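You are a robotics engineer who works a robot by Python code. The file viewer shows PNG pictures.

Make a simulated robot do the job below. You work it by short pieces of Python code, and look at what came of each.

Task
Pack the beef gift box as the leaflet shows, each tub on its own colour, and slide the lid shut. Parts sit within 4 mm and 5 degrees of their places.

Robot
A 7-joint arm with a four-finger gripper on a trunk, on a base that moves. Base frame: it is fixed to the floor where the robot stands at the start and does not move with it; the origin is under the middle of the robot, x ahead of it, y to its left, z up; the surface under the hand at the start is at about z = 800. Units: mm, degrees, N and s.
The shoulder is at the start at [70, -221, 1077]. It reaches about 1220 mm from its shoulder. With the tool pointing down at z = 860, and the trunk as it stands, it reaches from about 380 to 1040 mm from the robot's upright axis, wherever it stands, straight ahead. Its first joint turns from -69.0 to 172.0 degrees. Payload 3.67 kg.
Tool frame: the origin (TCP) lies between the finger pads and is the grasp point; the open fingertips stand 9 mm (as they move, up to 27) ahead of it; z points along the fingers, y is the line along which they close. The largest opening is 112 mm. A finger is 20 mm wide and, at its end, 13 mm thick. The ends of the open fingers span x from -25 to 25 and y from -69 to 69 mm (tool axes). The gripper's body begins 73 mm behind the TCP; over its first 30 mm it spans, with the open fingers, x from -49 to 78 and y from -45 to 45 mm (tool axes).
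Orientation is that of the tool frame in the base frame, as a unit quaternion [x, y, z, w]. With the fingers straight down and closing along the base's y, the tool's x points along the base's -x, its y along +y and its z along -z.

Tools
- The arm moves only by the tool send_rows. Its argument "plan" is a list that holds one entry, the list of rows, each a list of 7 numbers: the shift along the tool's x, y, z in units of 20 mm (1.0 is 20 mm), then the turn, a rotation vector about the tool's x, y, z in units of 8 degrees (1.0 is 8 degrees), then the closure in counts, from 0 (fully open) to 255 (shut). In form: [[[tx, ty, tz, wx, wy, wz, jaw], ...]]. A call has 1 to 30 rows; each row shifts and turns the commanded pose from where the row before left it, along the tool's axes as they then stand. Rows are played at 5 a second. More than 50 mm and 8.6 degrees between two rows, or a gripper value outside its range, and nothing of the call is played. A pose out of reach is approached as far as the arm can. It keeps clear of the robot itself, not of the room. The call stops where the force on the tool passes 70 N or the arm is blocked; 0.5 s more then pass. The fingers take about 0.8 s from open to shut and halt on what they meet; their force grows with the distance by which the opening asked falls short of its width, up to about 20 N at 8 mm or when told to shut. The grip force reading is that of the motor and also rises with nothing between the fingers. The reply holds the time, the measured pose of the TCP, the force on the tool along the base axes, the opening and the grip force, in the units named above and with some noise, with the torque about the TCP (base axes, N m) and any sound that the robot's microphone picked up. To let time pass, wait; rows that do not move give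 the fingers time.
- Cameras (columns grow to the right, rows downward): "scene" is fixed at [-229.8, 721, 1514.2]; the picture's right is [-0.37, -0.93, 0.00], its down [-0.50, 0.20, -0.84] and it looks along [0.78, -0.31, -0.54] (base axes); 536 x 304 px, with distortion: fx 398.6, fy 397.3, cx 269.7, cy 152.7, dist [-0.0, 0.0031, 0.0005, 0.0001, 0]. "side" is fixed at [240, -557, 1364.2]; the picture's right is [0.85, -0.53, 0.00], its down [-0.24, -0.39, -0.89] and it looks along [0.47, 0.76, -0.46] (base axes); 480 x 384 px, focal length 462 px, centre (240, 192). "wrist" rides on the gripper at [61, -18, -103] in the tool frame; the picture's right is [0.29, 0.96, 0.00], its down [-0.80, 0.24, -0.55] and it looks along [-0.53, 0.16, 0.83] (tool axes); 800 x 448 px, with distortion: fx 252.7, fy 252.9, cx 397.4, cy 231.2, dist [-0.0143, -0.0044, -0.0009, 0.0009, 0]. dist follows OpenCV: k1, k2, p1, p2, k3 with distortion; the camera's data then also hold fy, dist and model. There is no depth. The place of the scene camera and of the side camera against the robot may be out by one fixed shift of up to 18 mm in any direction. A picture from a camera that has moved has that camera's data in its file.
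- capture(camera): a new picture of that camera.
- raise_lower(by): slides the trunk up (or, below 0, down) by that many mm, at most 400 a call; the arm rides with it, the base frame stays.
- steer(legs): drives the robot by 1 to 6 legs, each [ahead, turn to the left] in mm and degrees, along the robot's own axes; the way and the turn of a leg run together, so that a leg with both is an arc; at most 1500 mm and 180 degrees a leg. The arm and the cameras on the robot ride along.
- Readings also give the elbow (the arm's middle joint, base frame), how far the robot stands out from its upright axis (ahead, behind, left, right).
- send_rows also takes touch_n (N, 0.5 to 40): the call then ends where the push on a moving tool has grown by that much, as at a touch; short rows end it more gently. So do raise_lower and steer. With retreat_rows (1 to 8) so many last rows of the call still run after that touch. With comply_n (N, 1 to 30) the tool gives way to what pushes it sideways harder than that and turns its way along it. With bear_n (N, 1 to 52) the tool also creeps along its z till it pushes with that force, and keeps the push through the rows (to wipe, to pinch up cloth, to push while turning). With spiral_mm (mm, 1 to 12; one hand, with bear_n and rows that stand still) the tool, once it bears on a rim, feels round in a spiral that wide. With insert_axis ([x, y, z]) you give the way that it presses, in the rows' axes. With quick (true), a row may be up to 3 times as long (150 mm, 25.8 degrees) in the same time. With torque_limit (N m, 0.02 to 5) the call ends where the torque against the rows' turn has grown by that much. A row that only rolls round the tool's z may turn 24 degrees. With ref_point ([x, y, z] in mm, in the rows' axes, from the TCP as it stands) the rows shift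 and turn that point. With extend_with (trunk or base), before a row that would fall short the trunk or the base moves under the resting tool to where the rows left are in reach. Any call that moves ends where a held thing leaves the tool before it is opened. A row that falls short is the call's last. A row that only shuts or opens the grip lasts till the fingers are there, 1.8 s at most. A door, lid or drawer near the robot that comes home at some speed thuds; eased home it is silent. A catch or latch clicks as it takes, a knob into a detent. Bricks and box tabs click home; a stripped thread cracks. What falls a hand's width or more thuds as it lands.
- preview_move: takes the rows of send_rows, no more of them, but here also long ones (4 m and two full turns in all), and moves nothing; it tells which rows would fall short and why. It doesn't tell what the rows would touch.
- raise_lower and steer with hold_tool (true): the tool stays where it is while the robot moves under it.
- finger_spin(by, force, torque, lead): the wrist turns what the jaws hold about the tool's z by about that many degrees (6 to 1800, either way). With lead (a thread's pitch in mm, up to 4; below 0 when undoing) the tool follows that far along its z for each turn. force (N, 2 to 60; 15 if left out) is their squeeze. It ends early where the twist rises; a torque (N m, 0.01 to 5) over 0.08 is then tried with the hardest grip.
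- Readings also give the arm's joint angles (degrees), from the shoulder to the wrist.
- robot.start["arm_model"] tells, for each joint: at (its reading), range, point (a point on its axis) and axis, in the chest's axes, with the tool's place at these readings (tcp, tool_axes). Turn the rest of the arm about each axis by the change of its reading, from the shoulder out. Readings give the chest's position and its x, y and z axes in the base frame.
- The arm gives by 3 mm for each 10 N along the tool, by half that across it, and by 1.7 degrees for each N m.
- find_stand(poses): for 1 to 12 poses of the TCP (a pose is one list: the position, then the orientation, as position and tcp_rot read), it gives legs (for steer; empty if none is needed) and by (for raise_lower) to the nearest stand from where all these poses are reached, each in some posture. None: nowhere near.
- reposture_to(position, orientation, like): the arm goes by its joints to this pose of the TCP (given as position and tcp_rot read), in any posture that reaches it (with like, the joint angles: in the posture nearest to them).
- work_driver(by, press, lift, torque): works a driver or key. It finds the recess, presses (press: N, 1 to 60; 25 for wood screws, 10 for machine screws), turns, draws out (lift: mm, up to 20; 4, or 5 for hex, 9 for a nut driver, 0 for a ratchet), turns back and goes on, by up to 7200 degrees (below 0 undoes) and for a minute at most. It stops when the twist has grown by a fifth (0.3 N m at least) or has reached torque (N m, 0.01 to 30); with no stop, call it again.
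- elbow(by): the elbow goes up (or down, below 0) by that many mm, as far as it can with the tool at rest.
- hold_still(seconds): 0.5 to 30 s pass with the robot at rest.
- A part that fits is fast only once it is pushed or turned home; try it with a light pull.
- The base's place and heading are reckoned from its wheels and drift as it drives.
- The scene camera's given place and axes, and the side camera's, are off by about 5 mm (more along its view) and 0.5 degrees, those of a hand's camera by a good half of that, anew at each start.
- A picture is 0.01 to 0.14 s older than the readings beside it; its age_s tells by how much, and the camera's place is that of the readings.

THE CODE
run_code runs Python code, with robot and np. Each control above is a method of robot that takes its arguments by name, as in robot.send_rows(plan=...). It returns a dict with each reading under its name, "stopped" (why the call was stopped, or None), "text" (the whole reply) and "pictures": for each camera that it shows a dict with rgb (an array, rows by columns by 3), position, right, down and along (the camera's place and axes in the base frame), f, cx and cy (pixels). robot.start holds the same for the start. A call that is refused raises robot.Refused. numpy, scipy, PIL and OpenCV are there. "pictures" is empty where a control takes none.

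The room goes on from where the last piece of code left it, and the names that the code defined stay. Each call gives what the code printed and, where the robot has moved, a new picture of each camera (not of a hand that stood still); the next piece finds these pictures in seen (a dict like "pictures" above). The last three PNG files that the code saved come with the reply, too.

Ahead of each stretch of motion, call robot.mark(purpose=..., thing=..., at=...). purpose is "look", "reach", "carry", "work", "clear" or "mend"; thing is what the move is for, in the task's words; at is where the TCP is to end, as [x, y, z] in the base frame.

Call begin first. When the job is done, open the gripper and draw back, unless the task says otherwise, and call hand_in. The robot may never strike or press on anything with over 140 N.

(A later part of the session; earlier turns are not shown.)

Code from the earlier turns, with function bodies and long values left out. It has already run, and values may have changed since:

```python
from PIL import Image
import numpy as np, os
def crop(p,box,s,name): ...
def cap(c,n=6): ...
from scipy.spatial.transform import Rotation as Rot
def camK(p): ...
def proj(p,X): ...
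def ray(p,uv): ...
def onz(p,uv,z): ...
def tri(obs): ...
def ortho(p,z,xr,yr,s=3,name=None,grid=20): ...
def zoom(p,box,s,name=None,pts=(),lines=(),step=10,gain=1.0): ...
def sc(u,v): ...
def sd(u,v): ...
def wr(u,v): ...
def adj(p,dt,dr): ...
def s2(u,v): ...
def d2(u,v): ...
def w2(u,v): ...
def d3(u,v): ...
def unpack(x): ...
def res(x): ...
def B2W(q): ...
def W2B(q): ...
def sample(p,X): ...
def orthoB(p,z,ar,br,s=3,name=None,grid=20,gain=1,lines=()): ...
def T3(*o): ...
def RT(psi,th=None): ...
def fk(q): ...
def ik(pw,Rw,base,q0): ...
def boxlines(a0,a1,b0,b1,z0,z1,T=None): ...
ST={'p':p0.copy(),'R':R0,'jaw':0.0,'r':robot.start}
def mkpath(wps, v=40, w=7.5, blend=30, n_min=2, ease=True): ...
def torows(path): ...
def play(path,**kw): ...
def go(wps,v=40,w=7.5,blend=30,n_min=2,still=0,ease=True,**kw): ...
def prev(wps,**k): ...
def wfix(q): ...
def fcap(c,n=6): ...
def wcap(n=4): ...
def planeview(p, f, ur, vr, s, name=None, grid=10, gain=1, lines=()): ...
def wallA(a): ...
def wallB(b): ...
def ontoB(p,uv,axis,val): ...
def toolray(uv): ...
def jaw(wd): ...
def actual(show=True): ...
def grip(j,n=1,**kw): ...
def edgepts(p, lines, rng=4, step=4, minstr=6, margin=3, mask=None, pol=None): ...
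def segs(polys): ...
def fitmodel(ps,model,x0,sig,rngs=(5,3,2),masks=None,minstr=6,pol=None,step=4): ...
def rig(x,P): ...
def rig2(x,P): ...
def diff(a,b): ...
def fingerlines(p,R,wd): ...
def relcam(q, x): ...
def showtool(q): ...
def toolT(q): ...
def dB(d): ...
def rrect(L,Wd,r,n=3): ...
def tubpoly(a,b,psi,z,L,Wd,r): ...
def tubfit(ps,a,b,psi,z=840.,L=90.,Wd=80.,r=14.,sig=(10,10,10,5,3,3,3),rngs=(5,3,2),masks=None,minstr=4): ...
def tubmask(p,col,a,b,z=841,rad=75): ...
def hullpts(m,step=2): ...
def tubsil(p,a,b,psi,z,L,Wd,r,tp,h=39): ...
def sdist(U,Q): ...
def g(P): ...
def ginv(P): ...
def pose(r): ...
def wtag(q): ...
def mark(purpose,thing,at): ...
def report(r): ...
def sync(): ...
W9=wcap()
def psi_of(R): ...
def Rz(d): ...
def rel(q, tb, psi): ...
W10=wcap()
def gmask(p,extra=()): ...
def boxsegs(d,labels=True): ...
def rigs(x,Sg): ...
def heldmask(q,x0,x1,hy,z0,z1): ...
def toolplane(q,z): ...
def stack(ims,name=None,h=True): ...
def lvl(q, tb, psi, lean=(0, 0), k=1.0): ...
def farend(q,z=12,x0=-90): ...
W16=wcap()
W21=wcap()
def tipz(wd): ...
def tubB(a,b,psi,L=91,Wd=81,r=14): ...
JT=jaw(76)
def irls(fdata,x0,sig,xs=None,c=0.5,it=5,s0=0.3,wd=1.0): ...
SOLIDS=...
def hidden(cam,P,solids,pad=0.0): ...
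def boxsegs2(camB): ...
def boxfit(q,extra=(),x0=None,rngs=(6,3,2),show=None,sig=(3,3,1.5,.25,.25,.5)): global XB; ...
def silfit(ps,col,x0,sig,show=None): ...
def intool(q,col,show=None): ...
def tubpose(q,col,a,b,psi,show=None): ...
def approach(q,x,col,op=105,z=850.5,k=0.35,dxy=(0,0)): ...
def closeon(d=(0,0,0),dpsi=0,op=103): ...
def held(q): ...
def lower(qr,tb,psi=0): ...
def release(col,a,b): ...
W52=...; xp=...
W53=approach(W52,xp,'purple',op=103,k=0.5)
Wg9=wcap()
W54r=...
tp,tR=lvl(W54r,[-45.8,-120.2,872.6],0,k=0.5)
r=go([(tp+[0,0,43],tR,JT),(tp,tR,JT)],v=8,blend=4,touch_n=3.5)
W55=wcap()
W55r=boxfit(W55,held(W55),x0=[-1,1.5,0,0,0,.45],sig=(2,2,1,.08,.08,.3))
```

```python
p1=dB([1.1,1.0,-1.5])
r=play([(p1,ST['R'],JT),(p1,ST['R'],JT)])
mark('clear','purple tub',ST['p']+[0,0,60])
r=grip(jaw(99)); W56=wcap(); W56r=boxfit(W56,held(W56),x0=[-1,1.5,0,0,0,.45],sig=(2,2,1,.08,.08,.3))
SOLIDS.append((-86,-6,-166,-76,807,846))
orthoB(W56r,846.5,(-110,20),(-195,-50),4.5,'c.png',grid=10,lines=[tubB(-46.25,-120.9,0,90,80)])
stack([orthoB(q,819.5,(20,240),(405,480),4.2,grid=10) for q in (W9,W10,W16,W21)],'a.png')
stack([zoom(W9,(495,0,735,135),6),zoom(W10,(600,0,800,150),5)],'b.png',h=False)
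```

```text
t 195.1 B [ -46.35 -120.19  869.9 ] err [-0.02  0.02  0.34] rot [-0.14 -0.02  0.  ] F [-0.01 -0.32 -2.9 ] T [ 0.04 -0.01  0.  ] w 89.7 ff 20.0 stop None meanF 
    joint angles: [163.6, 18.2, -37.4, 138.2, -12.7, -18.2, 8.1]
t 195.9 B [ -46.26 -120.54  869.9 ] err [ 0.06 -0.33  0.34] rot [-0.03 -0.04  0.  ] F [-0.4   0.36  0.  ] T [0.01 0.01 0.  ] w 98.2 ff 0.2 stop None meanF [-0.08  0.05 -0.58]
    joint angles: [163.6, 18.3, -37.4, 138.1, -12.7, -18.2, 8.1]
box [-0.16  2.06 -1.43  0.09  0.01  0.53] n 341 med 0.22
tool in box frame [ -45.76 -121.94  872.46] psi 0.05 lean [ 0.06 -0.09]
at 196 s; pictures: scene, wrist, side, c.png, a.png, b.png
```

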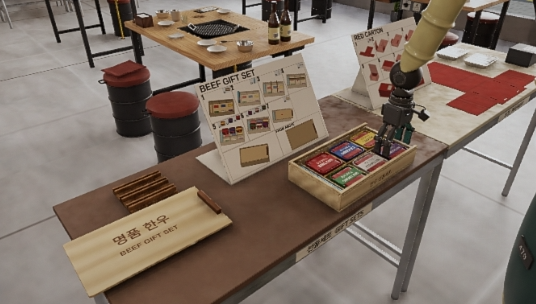

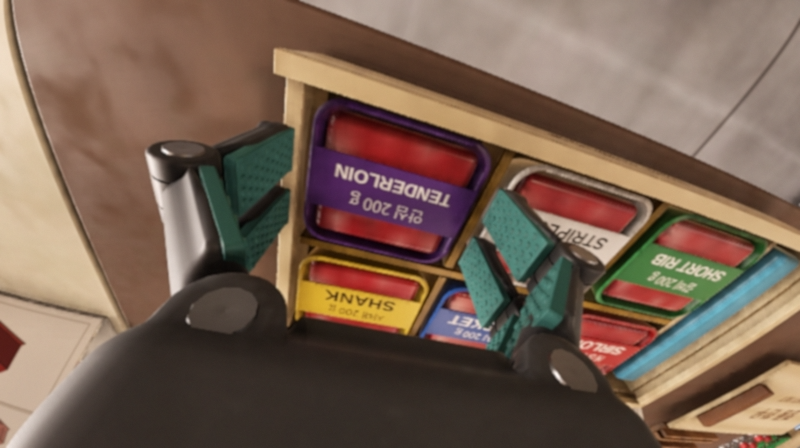

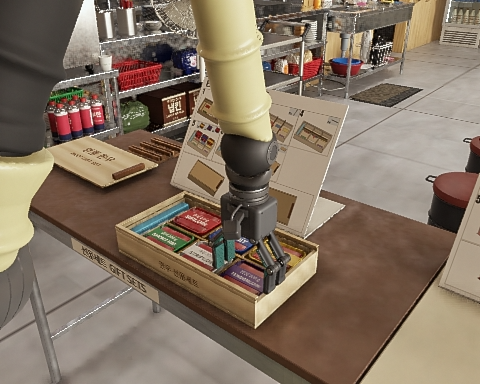

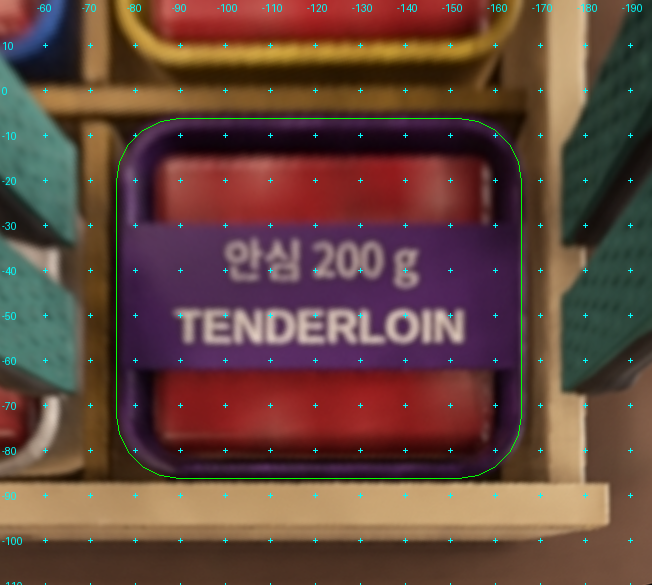

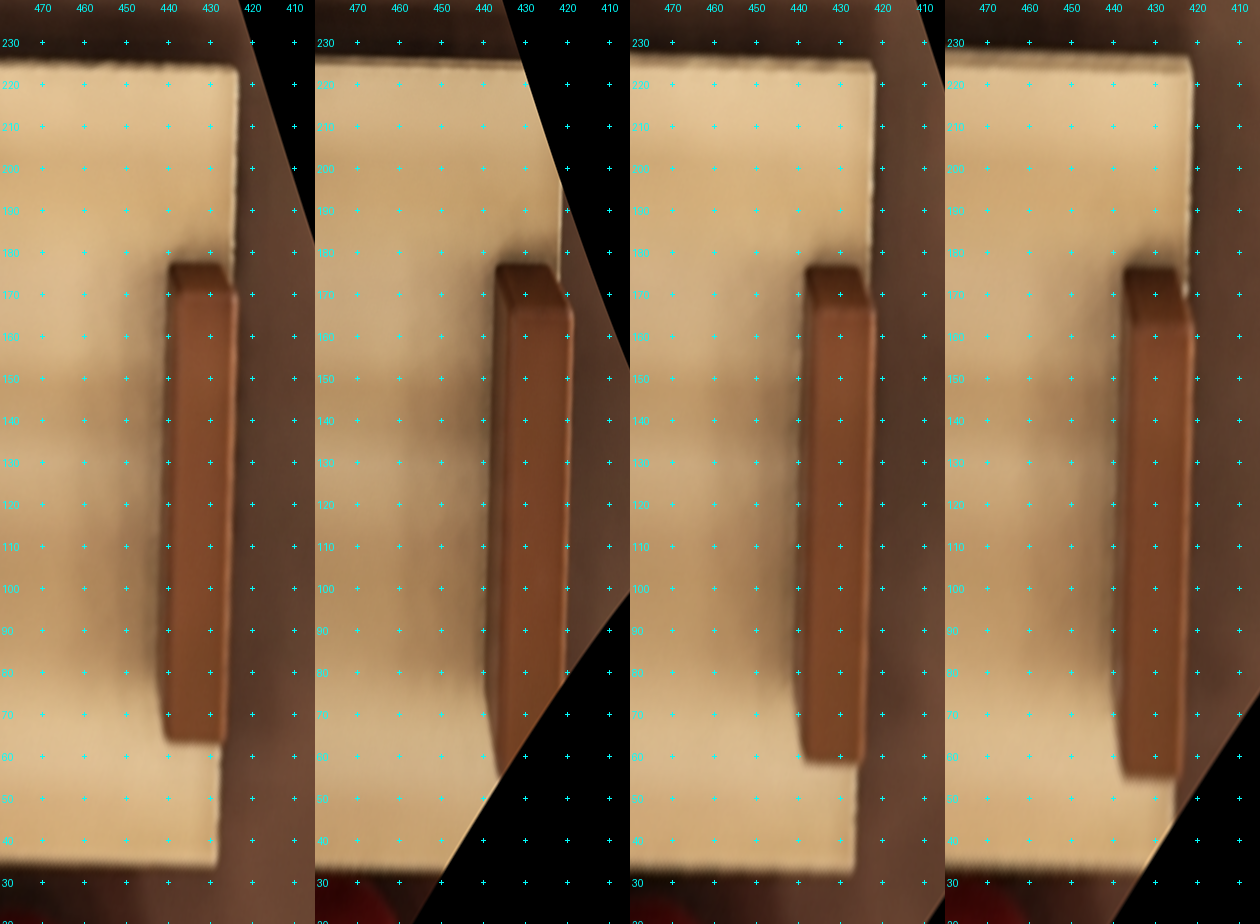

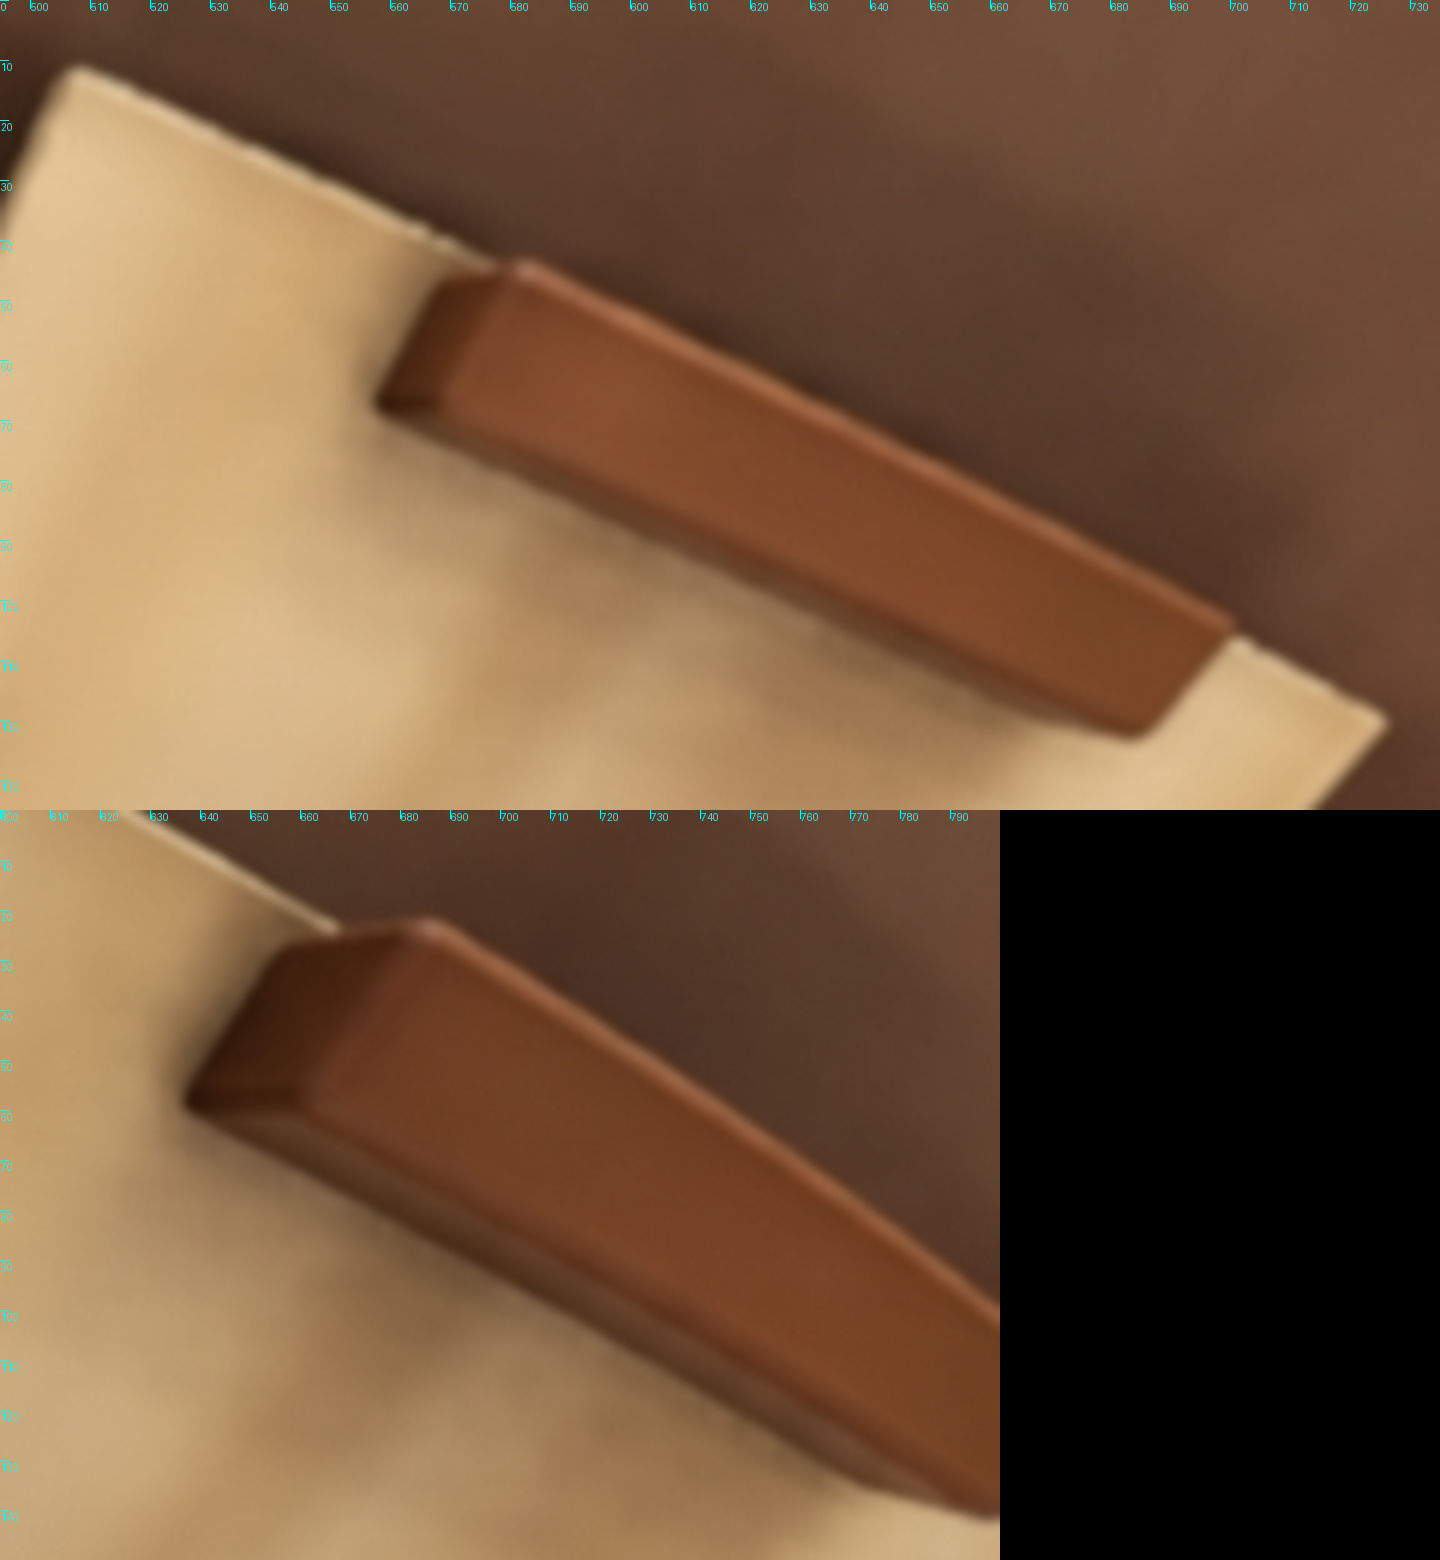

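```python
tgt=B2W([129,433,905])
path=mkpath([(dB([0,0,55]),ST['R'],jaw(99)),(B2W([115,395,925]),RT(-1.2),jaw(40)),(tgt,RT(-1.4),jaw(34))],v=42,w=7.5,blend=22)
pv=robot.preview_move(plan=[torows(path)])['text']; print(len(path),pv)
if 'every row' in pv:
    mark('reach','lid',tgt)
    r=play(path); actual()
    W57=wcap(); D57=fcap('side'); S57=fcap('scene')
    Image.fromarray(W57['rgb']).resize((1600,896),Image.BICUBIC).save('a.png')
    orthoB(W57,820,(20,250),(400,800),3.8,'b.png',grid=10)
    zoom(D57,(110,180,330,335),6,'c.png')
```

```text
17 every row is in reach
t 200.1 B [127.72 434.98 904.6 ] err [-1.28  1.98 -0.4 ] rot [-0.09  0.13  0.12] F [ 1.01 -1.02  0.4 ] T [-0.03 -0.02 -0.03] w 33.6 ff 0.7 stop None meanF 
    joint angles: [132.5, -6.9, -2.5, 81.9, 8.5, -51.1, 36.9]
ACT B [129.75 436.67 904.95] psi -1.40 z lean(a,b) deg [-0.23 -0.02] vs cmd [ 0.75  3.67 -0.05] [-0.02  0.23 -0.  ]
at 200 s; pictures: scene, wrist, side, a.png, b.png, c.png
```

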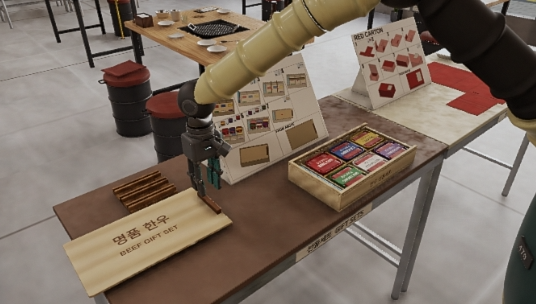

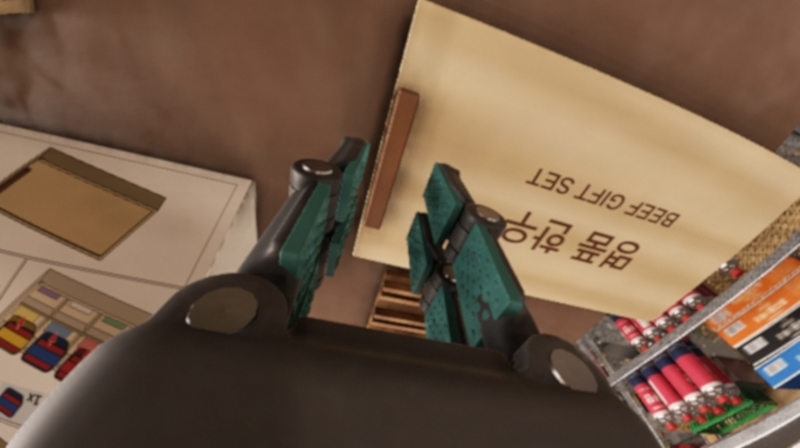

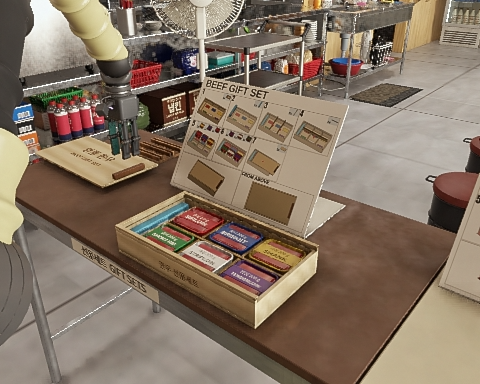

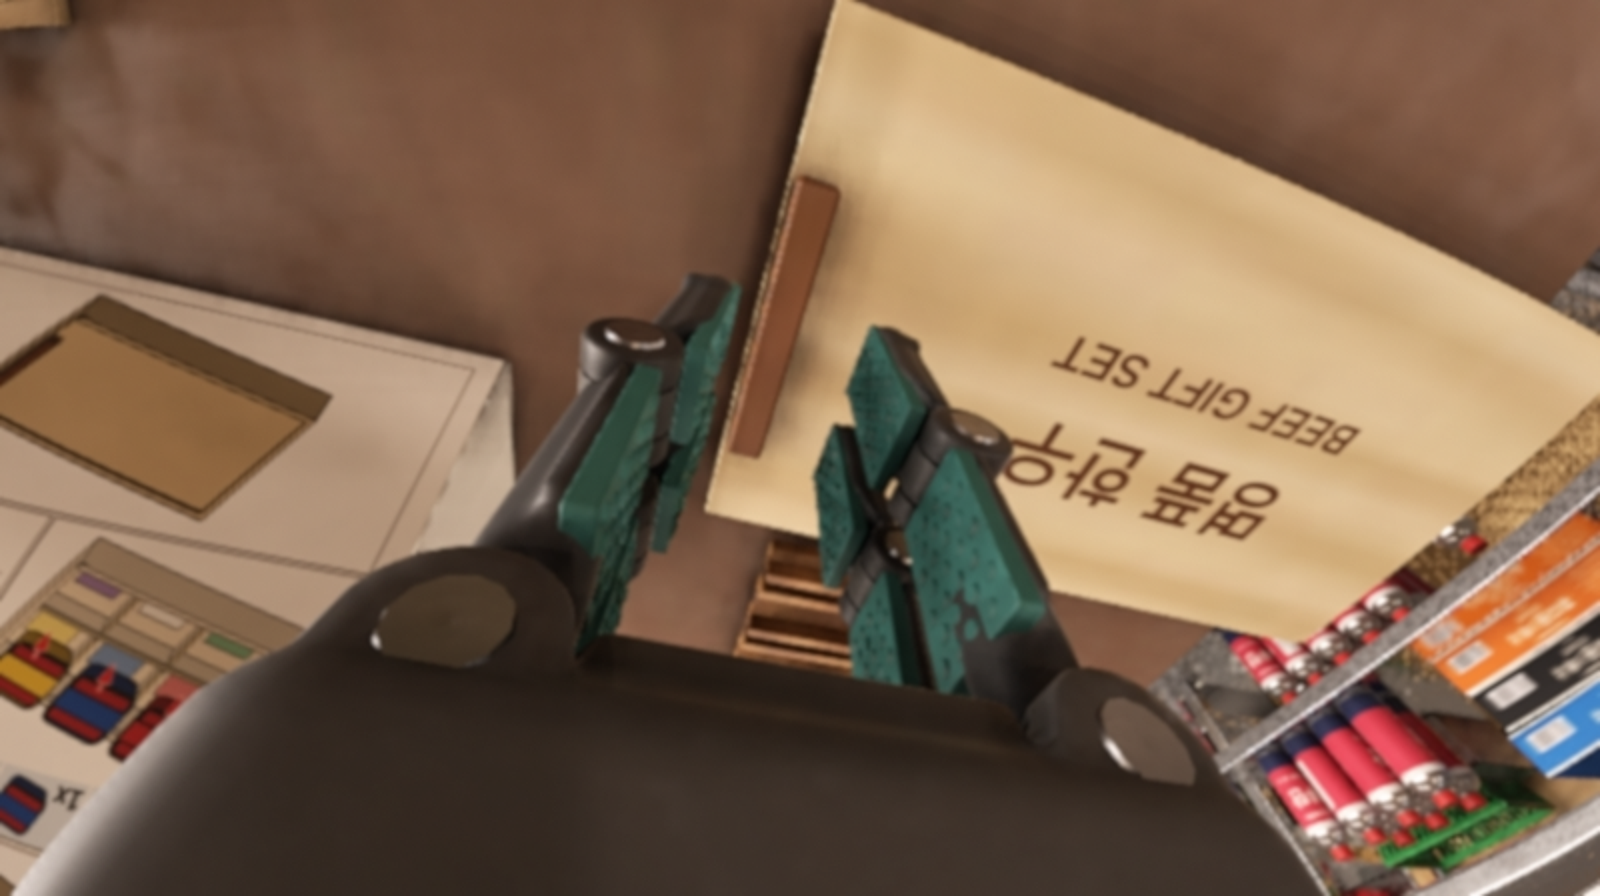

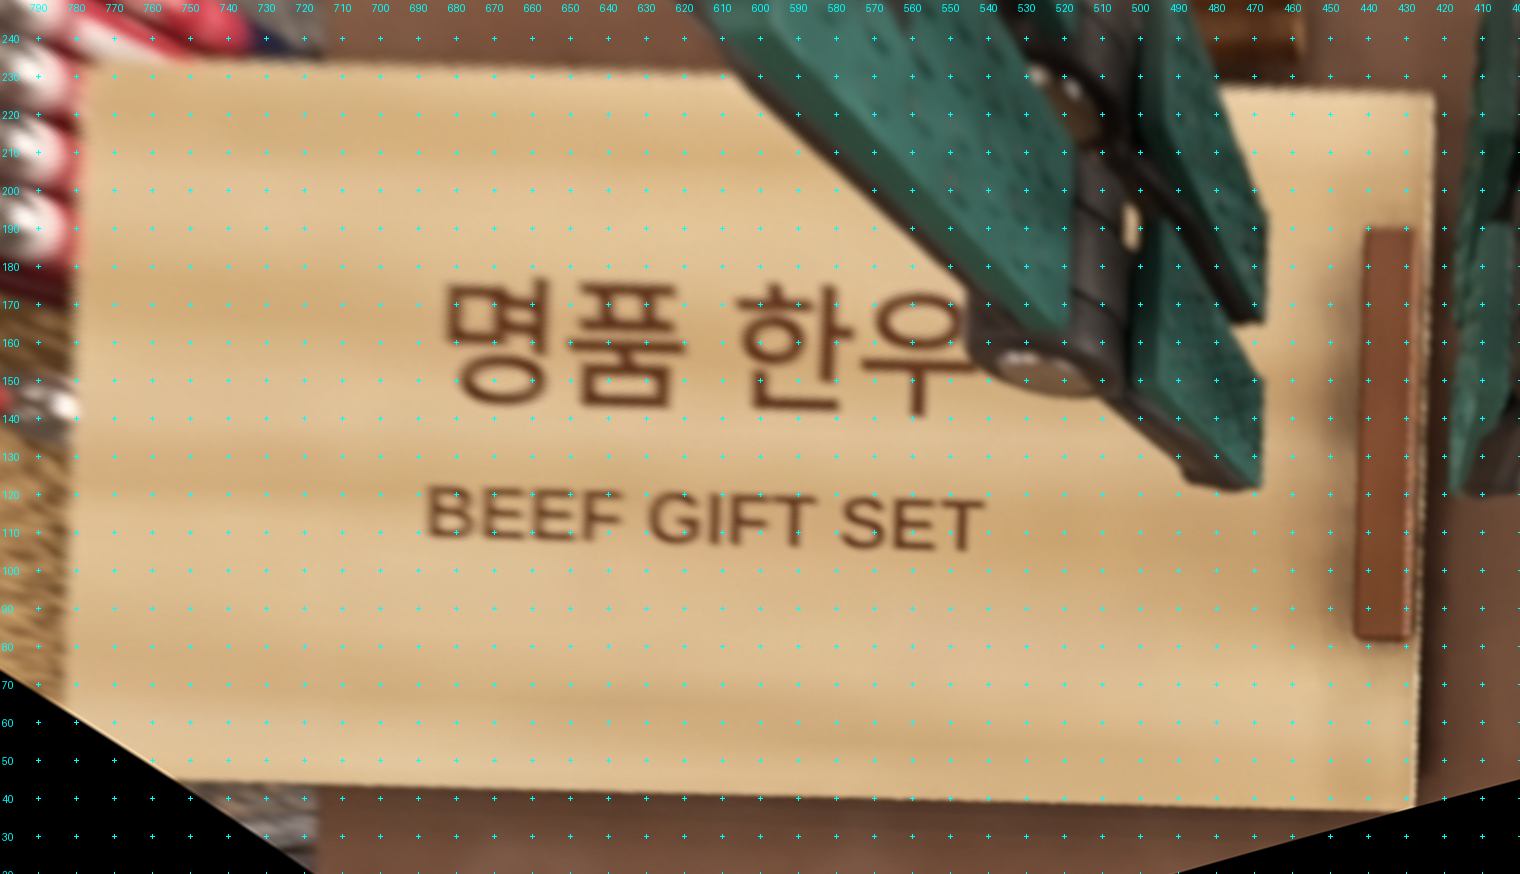

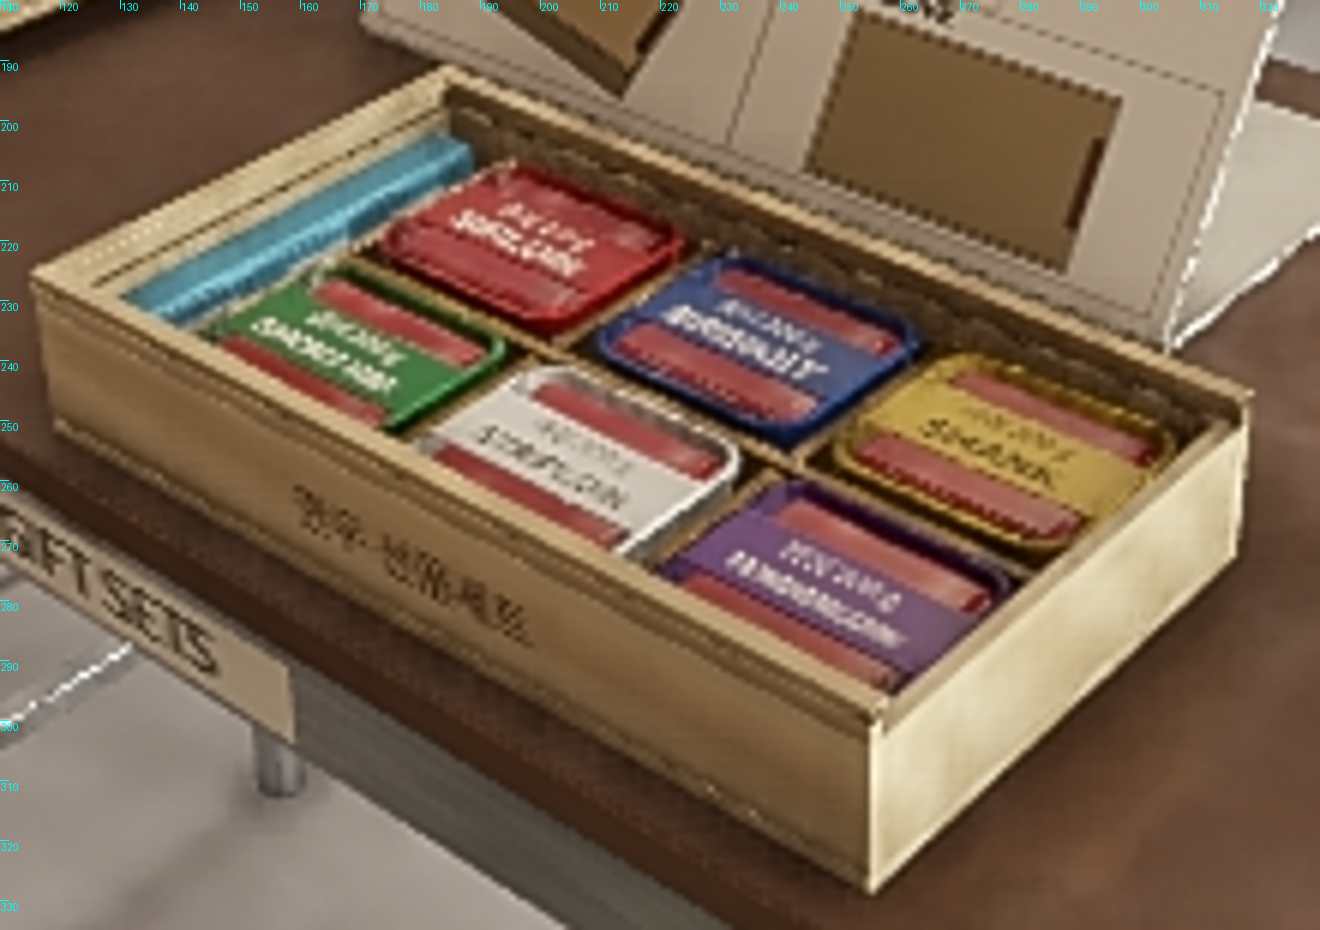

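```python
LW,LL,LT=188.0,353.0,5.0
def lidT(x):
    R=Rot.from_euler('zxy',np.radians([x[5],x[3],x[4]]))  # yaw, pitch about a, roll about b
    R=Rot.from_rotvec([0,0,np.radians(x[5])])*Rot.from_rotvec(np.radians([x[3],x[4],0]))
    return lambda P:B2W(R.apply(np.array(P,float))+x[:3])
def lidsegs(W_=None,L_=None):
    w=(W_ or LW)/2; l=L_ or LL
    return np.array(segs([[[-w,0,0],[w,0,0],[w,l,0],[-w,l,0],[-w,0,0]]]))
def lidfit(q,x0,sig,rngs=(5,3,2),m=None):
    x=np.array(x0,float); m=gmask(q) if m is None else m
    for rng in rngs:
        f=lambda x:lidT(x)(lidsegs(*x[6:8]).reshape(-1,3)).reshape(-1,2,3)
        E=edgepts(q,f(x),rng,step=3,minstr=5,mask=m); i,fr,uv,n=[np.array([e[j] for e in E]) for j in range(4)]
        def res(x):
            L=f(x); return ((proj(q,L[i,0]+fr[:,None]*(L[i,1]-L[i,0]))-uv)*n).sum(1)
        x,rr=irls(res,x0,sig,xs=x,wd=.5)
    print('lid',x,'n',np.bincount(i,minlength=4),'med',np.median(abs(rr)).round(2)); return x
xl=lidfit(W57,[131,425,821,0,0,-1.4,188,353],[5,5,3,.3,.3,1,.01,3])
e=W57['tp']-ST['p']
hc=lidT(xl)([0,9.5,0]); print(W2B(hc))
tp=hc+[0,0,28.2]-0.6*e; tR=Rz(xl[5]-psi_of(W57['tR']))*ST['R']
mark('reach','lid',tp)
r=go([(tp+[0,0,25],tR,jaw(28)),(tp,tR,jaw(28))],v=10,blend=8,touch_n=3); actual()
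W58=wcap()
xl2=lidfit(W58,xl,[5,5,3,.3,.3,1,.01,1])
print('lid origin in tool',W58['tR'].inv().apply(lidT(xl2)([0,0,0])-W58['tp']))
planeview(W58,toolplane(W58,14),(-70,70),(-25,25),10,'b.png',grid=10)
```

```text
lid [130.41 424.75 821.18   0.09  -0.03  -1.51 188.   353.34] n [ 86  52  55 131] med 0.1
[130.66 434.25 821.2 ]
t 202.7 B [132.27 434.87 851.7 ] err [2.06 2.82 2.27] rot [ 0.22 -0.04 -0.36] F [0.78 0.67 0.2 ] T [-0.01  0.01 -0.02] w 28.2 ff 0.1 stop None meanF 
    joint angles: [128.8, -6.7, -2.6, 82.1, 8.8, -46.8, 36.9]
ACT B [132.48 433.68 851.29] psi -1.90 z lean(a,b) deg [-0.05  0.16] vs cmd [2.27 1.64 1.87] [ 0.16  0.05 -0.39]
lid [130.43 423.94 821.6   -0.05   0.7   -1.51 188.   354.58] n [86 56 39 91] med 0.14
lid origin in tool [ 1.69 -9.88 29.66]
at 203 s; pictures: scene, wrist, side, b.png
```

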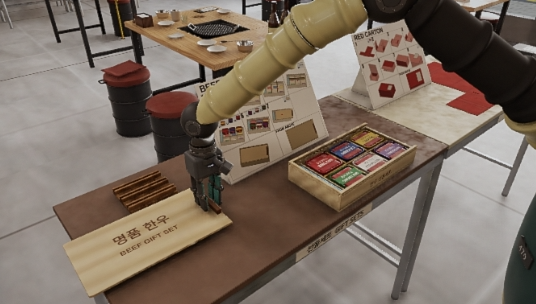

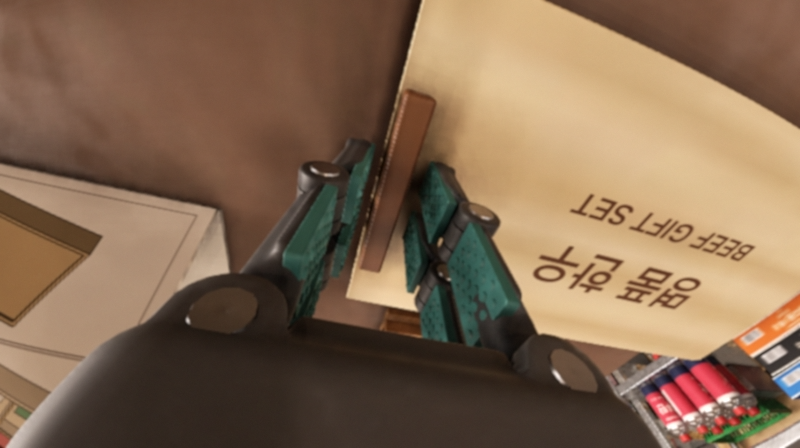

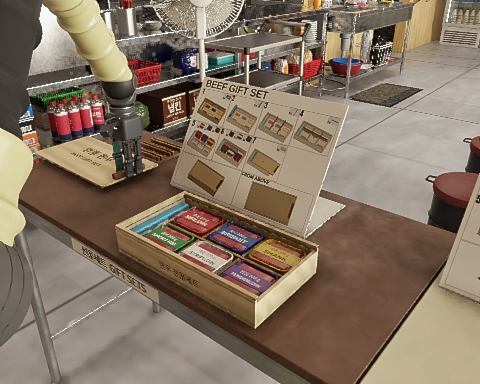

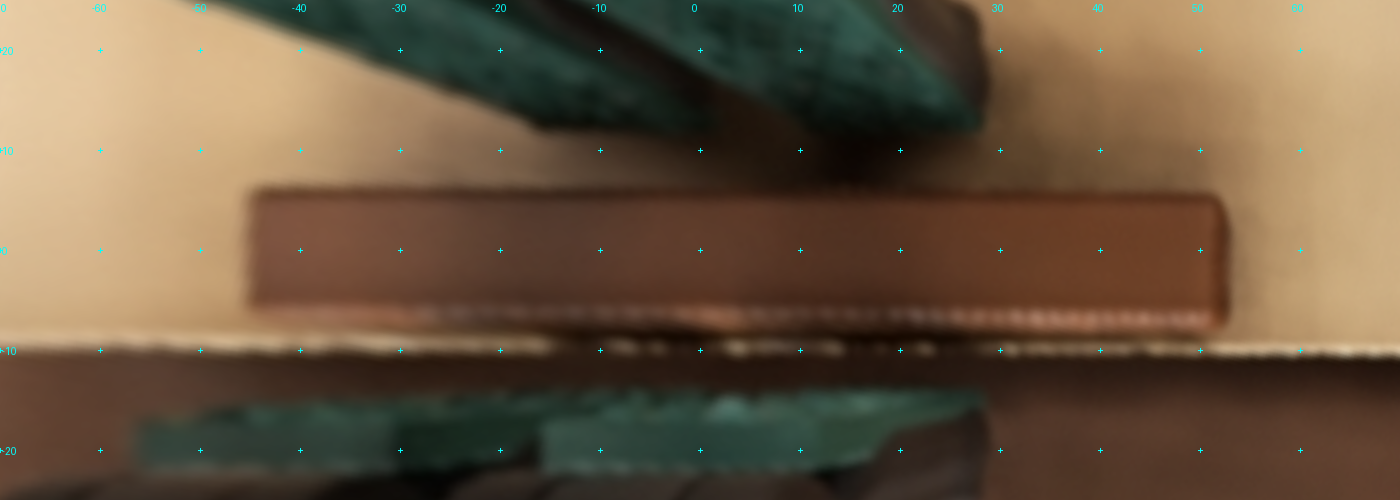

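```python
W59=wcap(); D59=fcap('side'); S59=fcap('scene')
zoom(W59,(0,0,800,448),2,'w.png',step=0,lines=lidT(xl2)(lidsegs(*xl2[6:8]).reshape(-1,3)).reshape(-1,2,3))
zoom(D59,(0,0,480,384),2.5,'d.png',step=0)
zoom(S59,(0,0,536,304),2.5,'s.png',step=0)
print(xl2, W2B(ST['p']), psi_of(ST['R'])); actual()
```

```text
[130.43 423.94 821.6   -0.05   0.7   -1.51 188.   354.58] [130.21 432.05 849.43] -1.5048218488768181
ACT B [132.48 433.68 851.29] psi -1.90 z lean(a,b) deg [-0.05  0.16] vs cmd [2.27 1.64 1.87] [ 0.16  0.05 -0.39]
at 203 s; pictures: w.png, d.png, s.png
```

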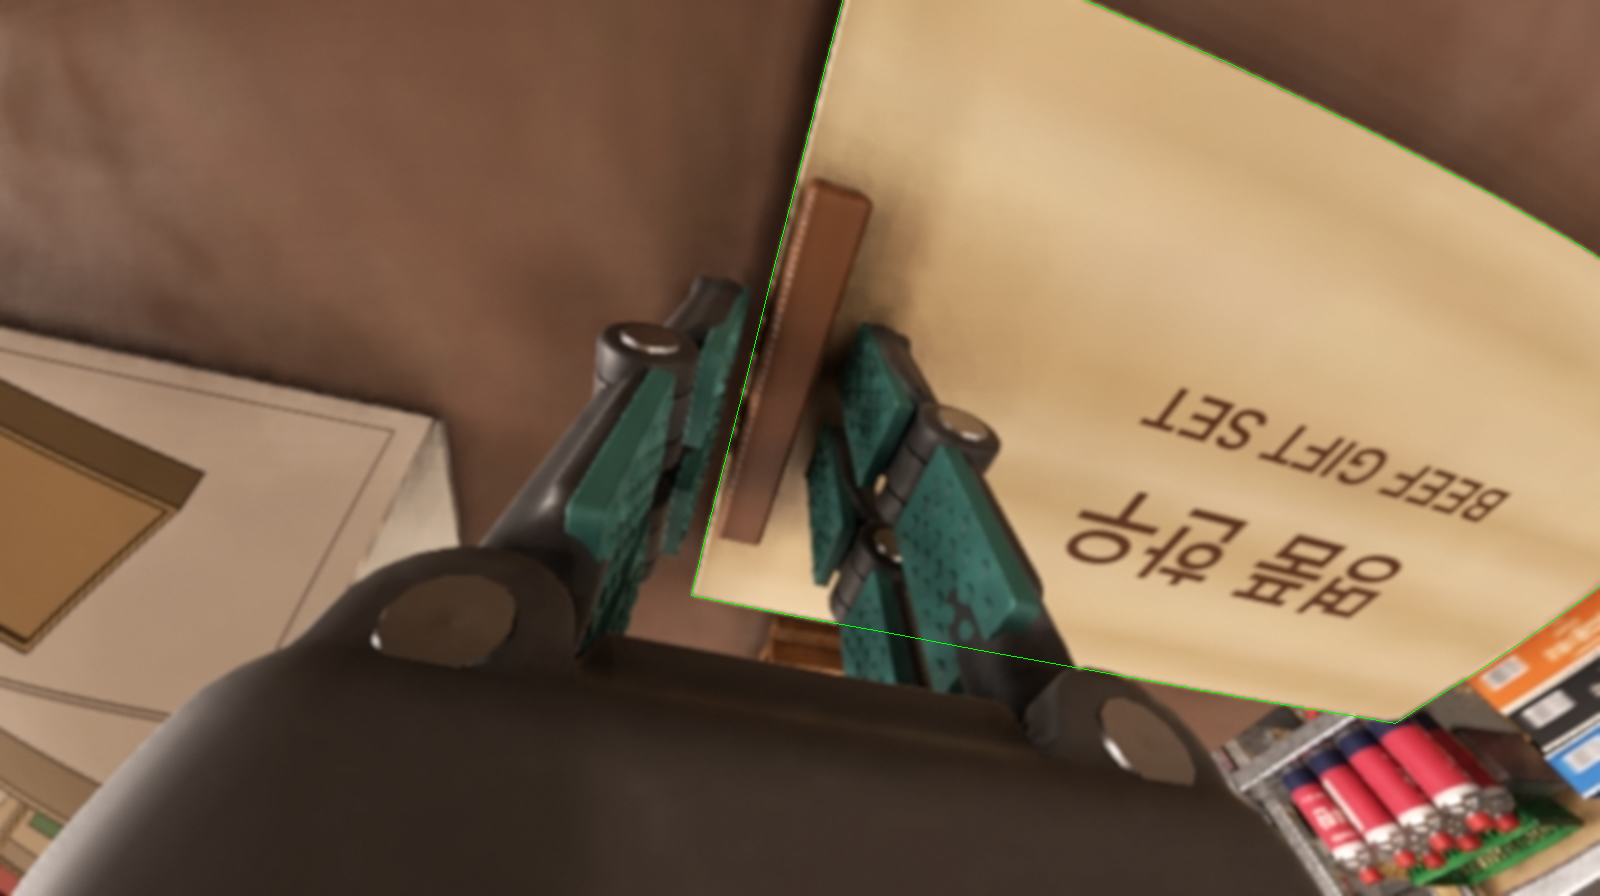

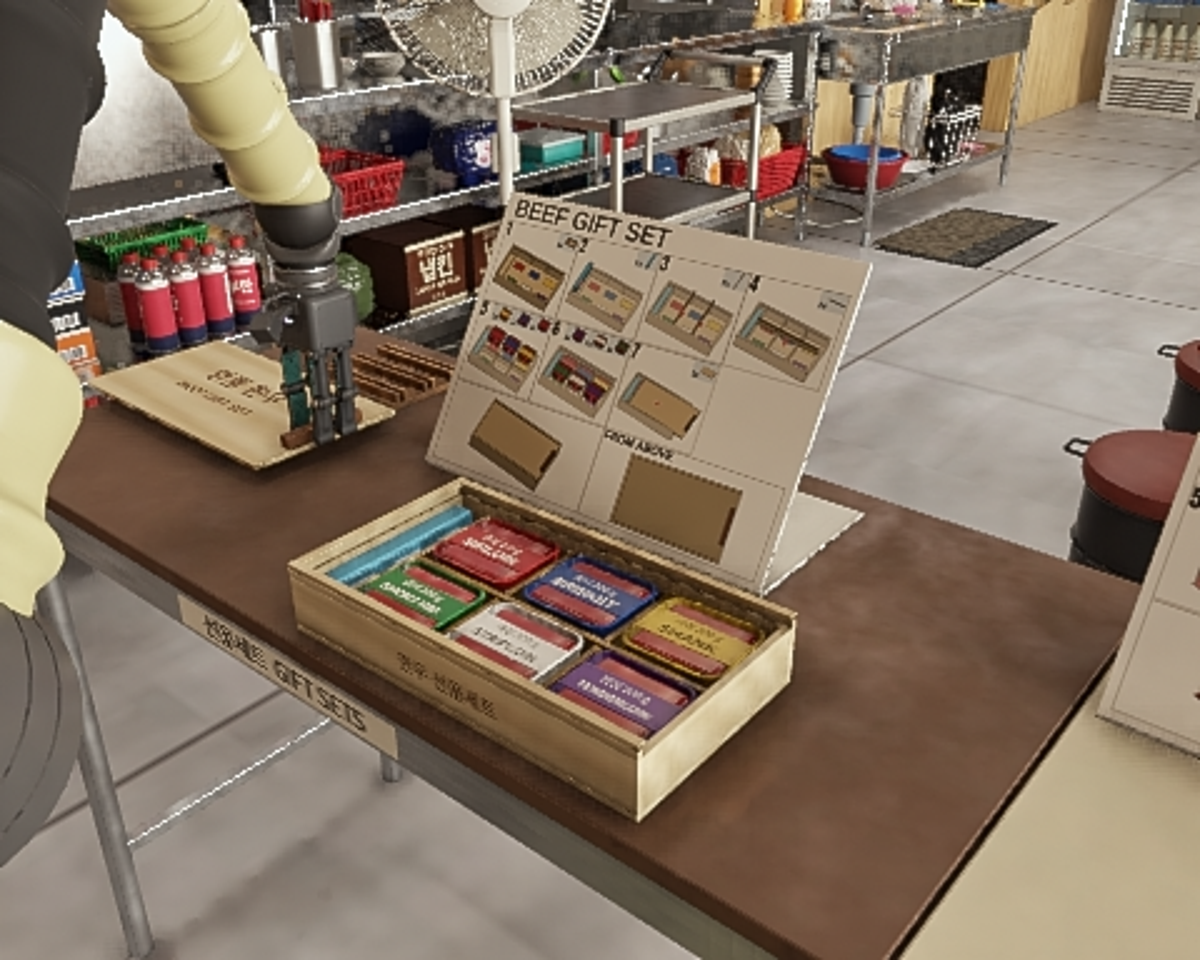

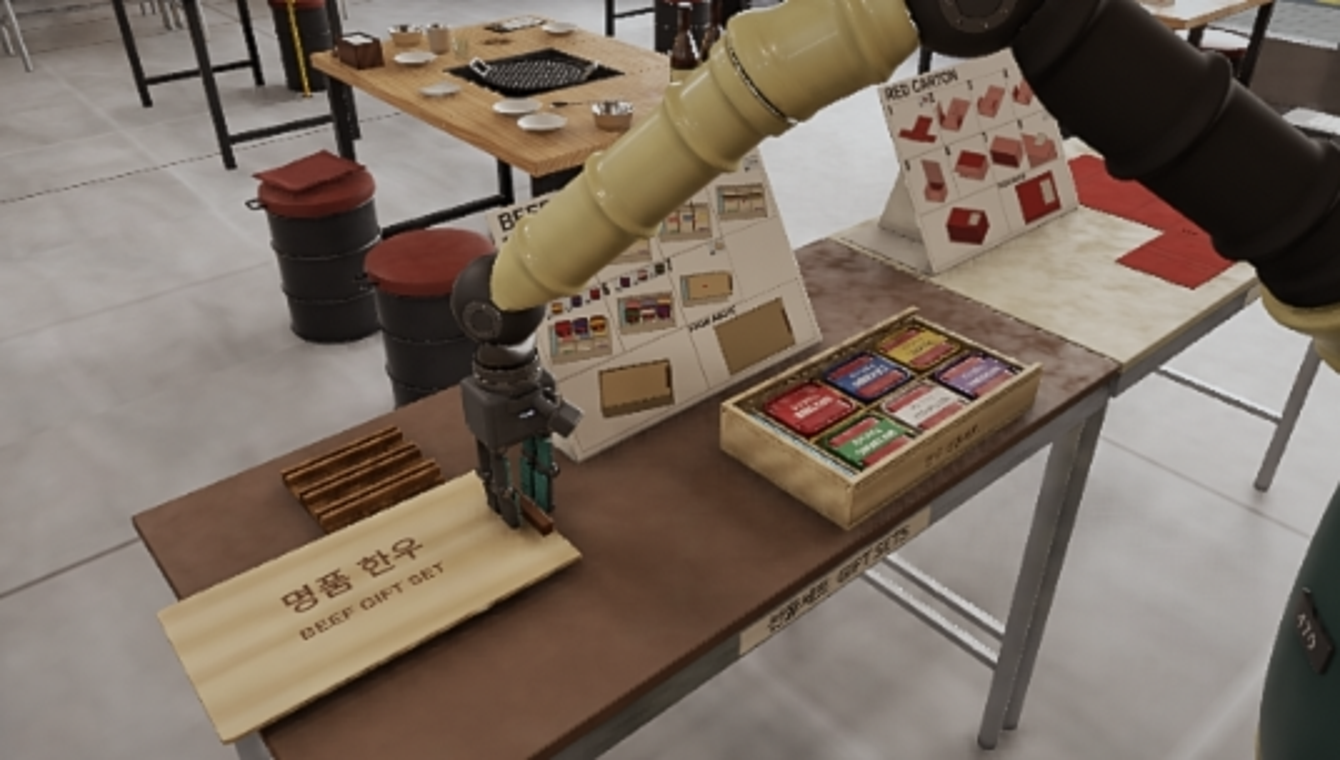

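```python
tgt=B2W([130.4,432.8,848.9])
mark('reach','lid',tgt)
r=go([(tgt,RT(-1.5),ST['jaw'])],v=2,n_min=2,ease=False,touch_n=4)
actual()
W60=wcap()
xl3=lidfit(W60,xl2,(3,3,1.5,.3,.3,.5,.01,2))
o=lidT(xl3)([0,0,0]); print('lid origin in tool',W60['tR'].inv().apply(o-W60['tp']))
```

```text
t 203.3 B [132.49 434.89 851.3 ] err [2.09 2.09 2.4 ] rot [ 0.22 -0.04 -0.36] F [0.53 0.55 0.1 ] T [ 0.   -0.05  0.  ] w 28.2 ff 0.1 stop None meanF 
    joint angles: [128.8, -6.7, -2.6, 82.1, 8.8, -46.8, 36.9]
ACT B [132.67 433.77 850.93] psi -1.89 z lean(a,b) deg [-0.01  0.17] vs cmd [2.27 0.97 2.03] [ 0.17  0.01 -0.39]
lid [130.41 423.99 821.68  -0.08   0.67  -1.51 188.   354.31] n [93 55 39 89] med 0.14
lid origin in tool [ 1.93 -9.93 29.22]
at 203 s; pictures: scene, wrist, side
```

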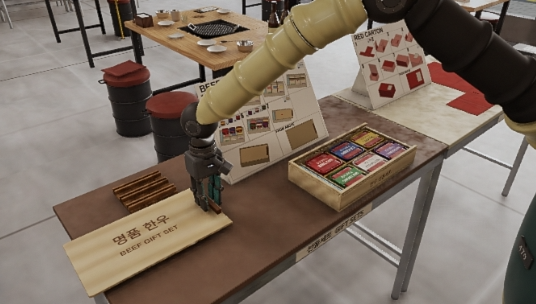

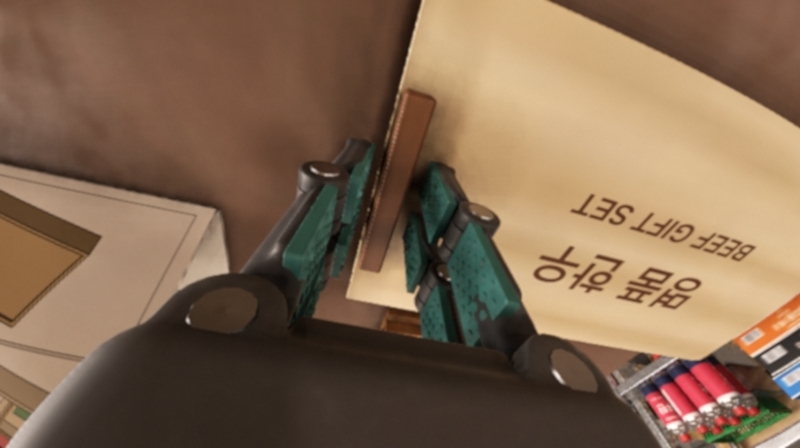

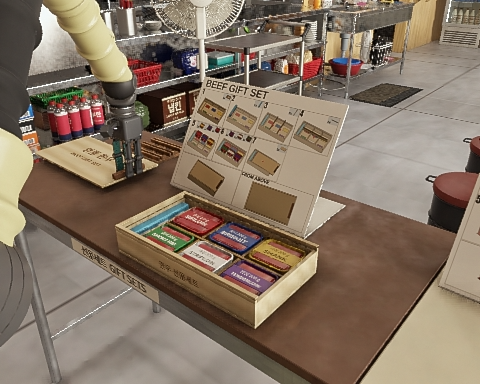

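```python
sync(); print(W2B(ST['p']),psi_of(ST['R']))
tgt=dB([-1.8,-0.3,-1.8]); Rg=Rz(0.38)*ST['R']
mark('reach','lid',tgt)
r=play([(tgt,Rg,ST['jaw']),(tgt,Rg,ST['jaw']),(tgt,Rg,255.)]+[(tgt,Rg,255.)]*2)
actual()
W61=wcap()
xl4=lidfit(W61,xl3,(3,3,1.5,.3,.3,.5,.01,2))
o=lidT(xl4)([0,0,0]); print('lid origin in tool',W61['tR'].inv().apply(o-W61['tp']))
zoom(W61,(250,60,550,330),4,'w.png',step=0)
```

```text
[132.58 434.33 851.12] -1.8779227275891843
t 204.6 B [129.96 433.28 849.  ] err [-0.82 -0.75 -0.32] rot [-0.24  0.37  0.1 ] F [ 0.28 -0.11  2.3 ] T [ 0.03  0.01 -0.08] w 14.0 ff 19.7 stop None meanF [0.43 0.13 2.27]
    joint angles: [128.6, -6.6, -2.5, 82.1, 8.7, -47.0, 36.7]
ACT B [131.54 432.88 849.32] psi -1.54 z lean(a,b) deg [-0.37  0.04] vs cmd [ 0.76 -1.15 -0.  ] [-0.16  0.39 -0.04]
lid [129.6  423.64 820.64   0.42   0.23  -1.65 188.   353.26] n [70 48 38 93] med 0.11
lid origin in tool [ 1.5  -9.3  28.68]
at 205 s; pictures: scene, wrist, side, w.png
```

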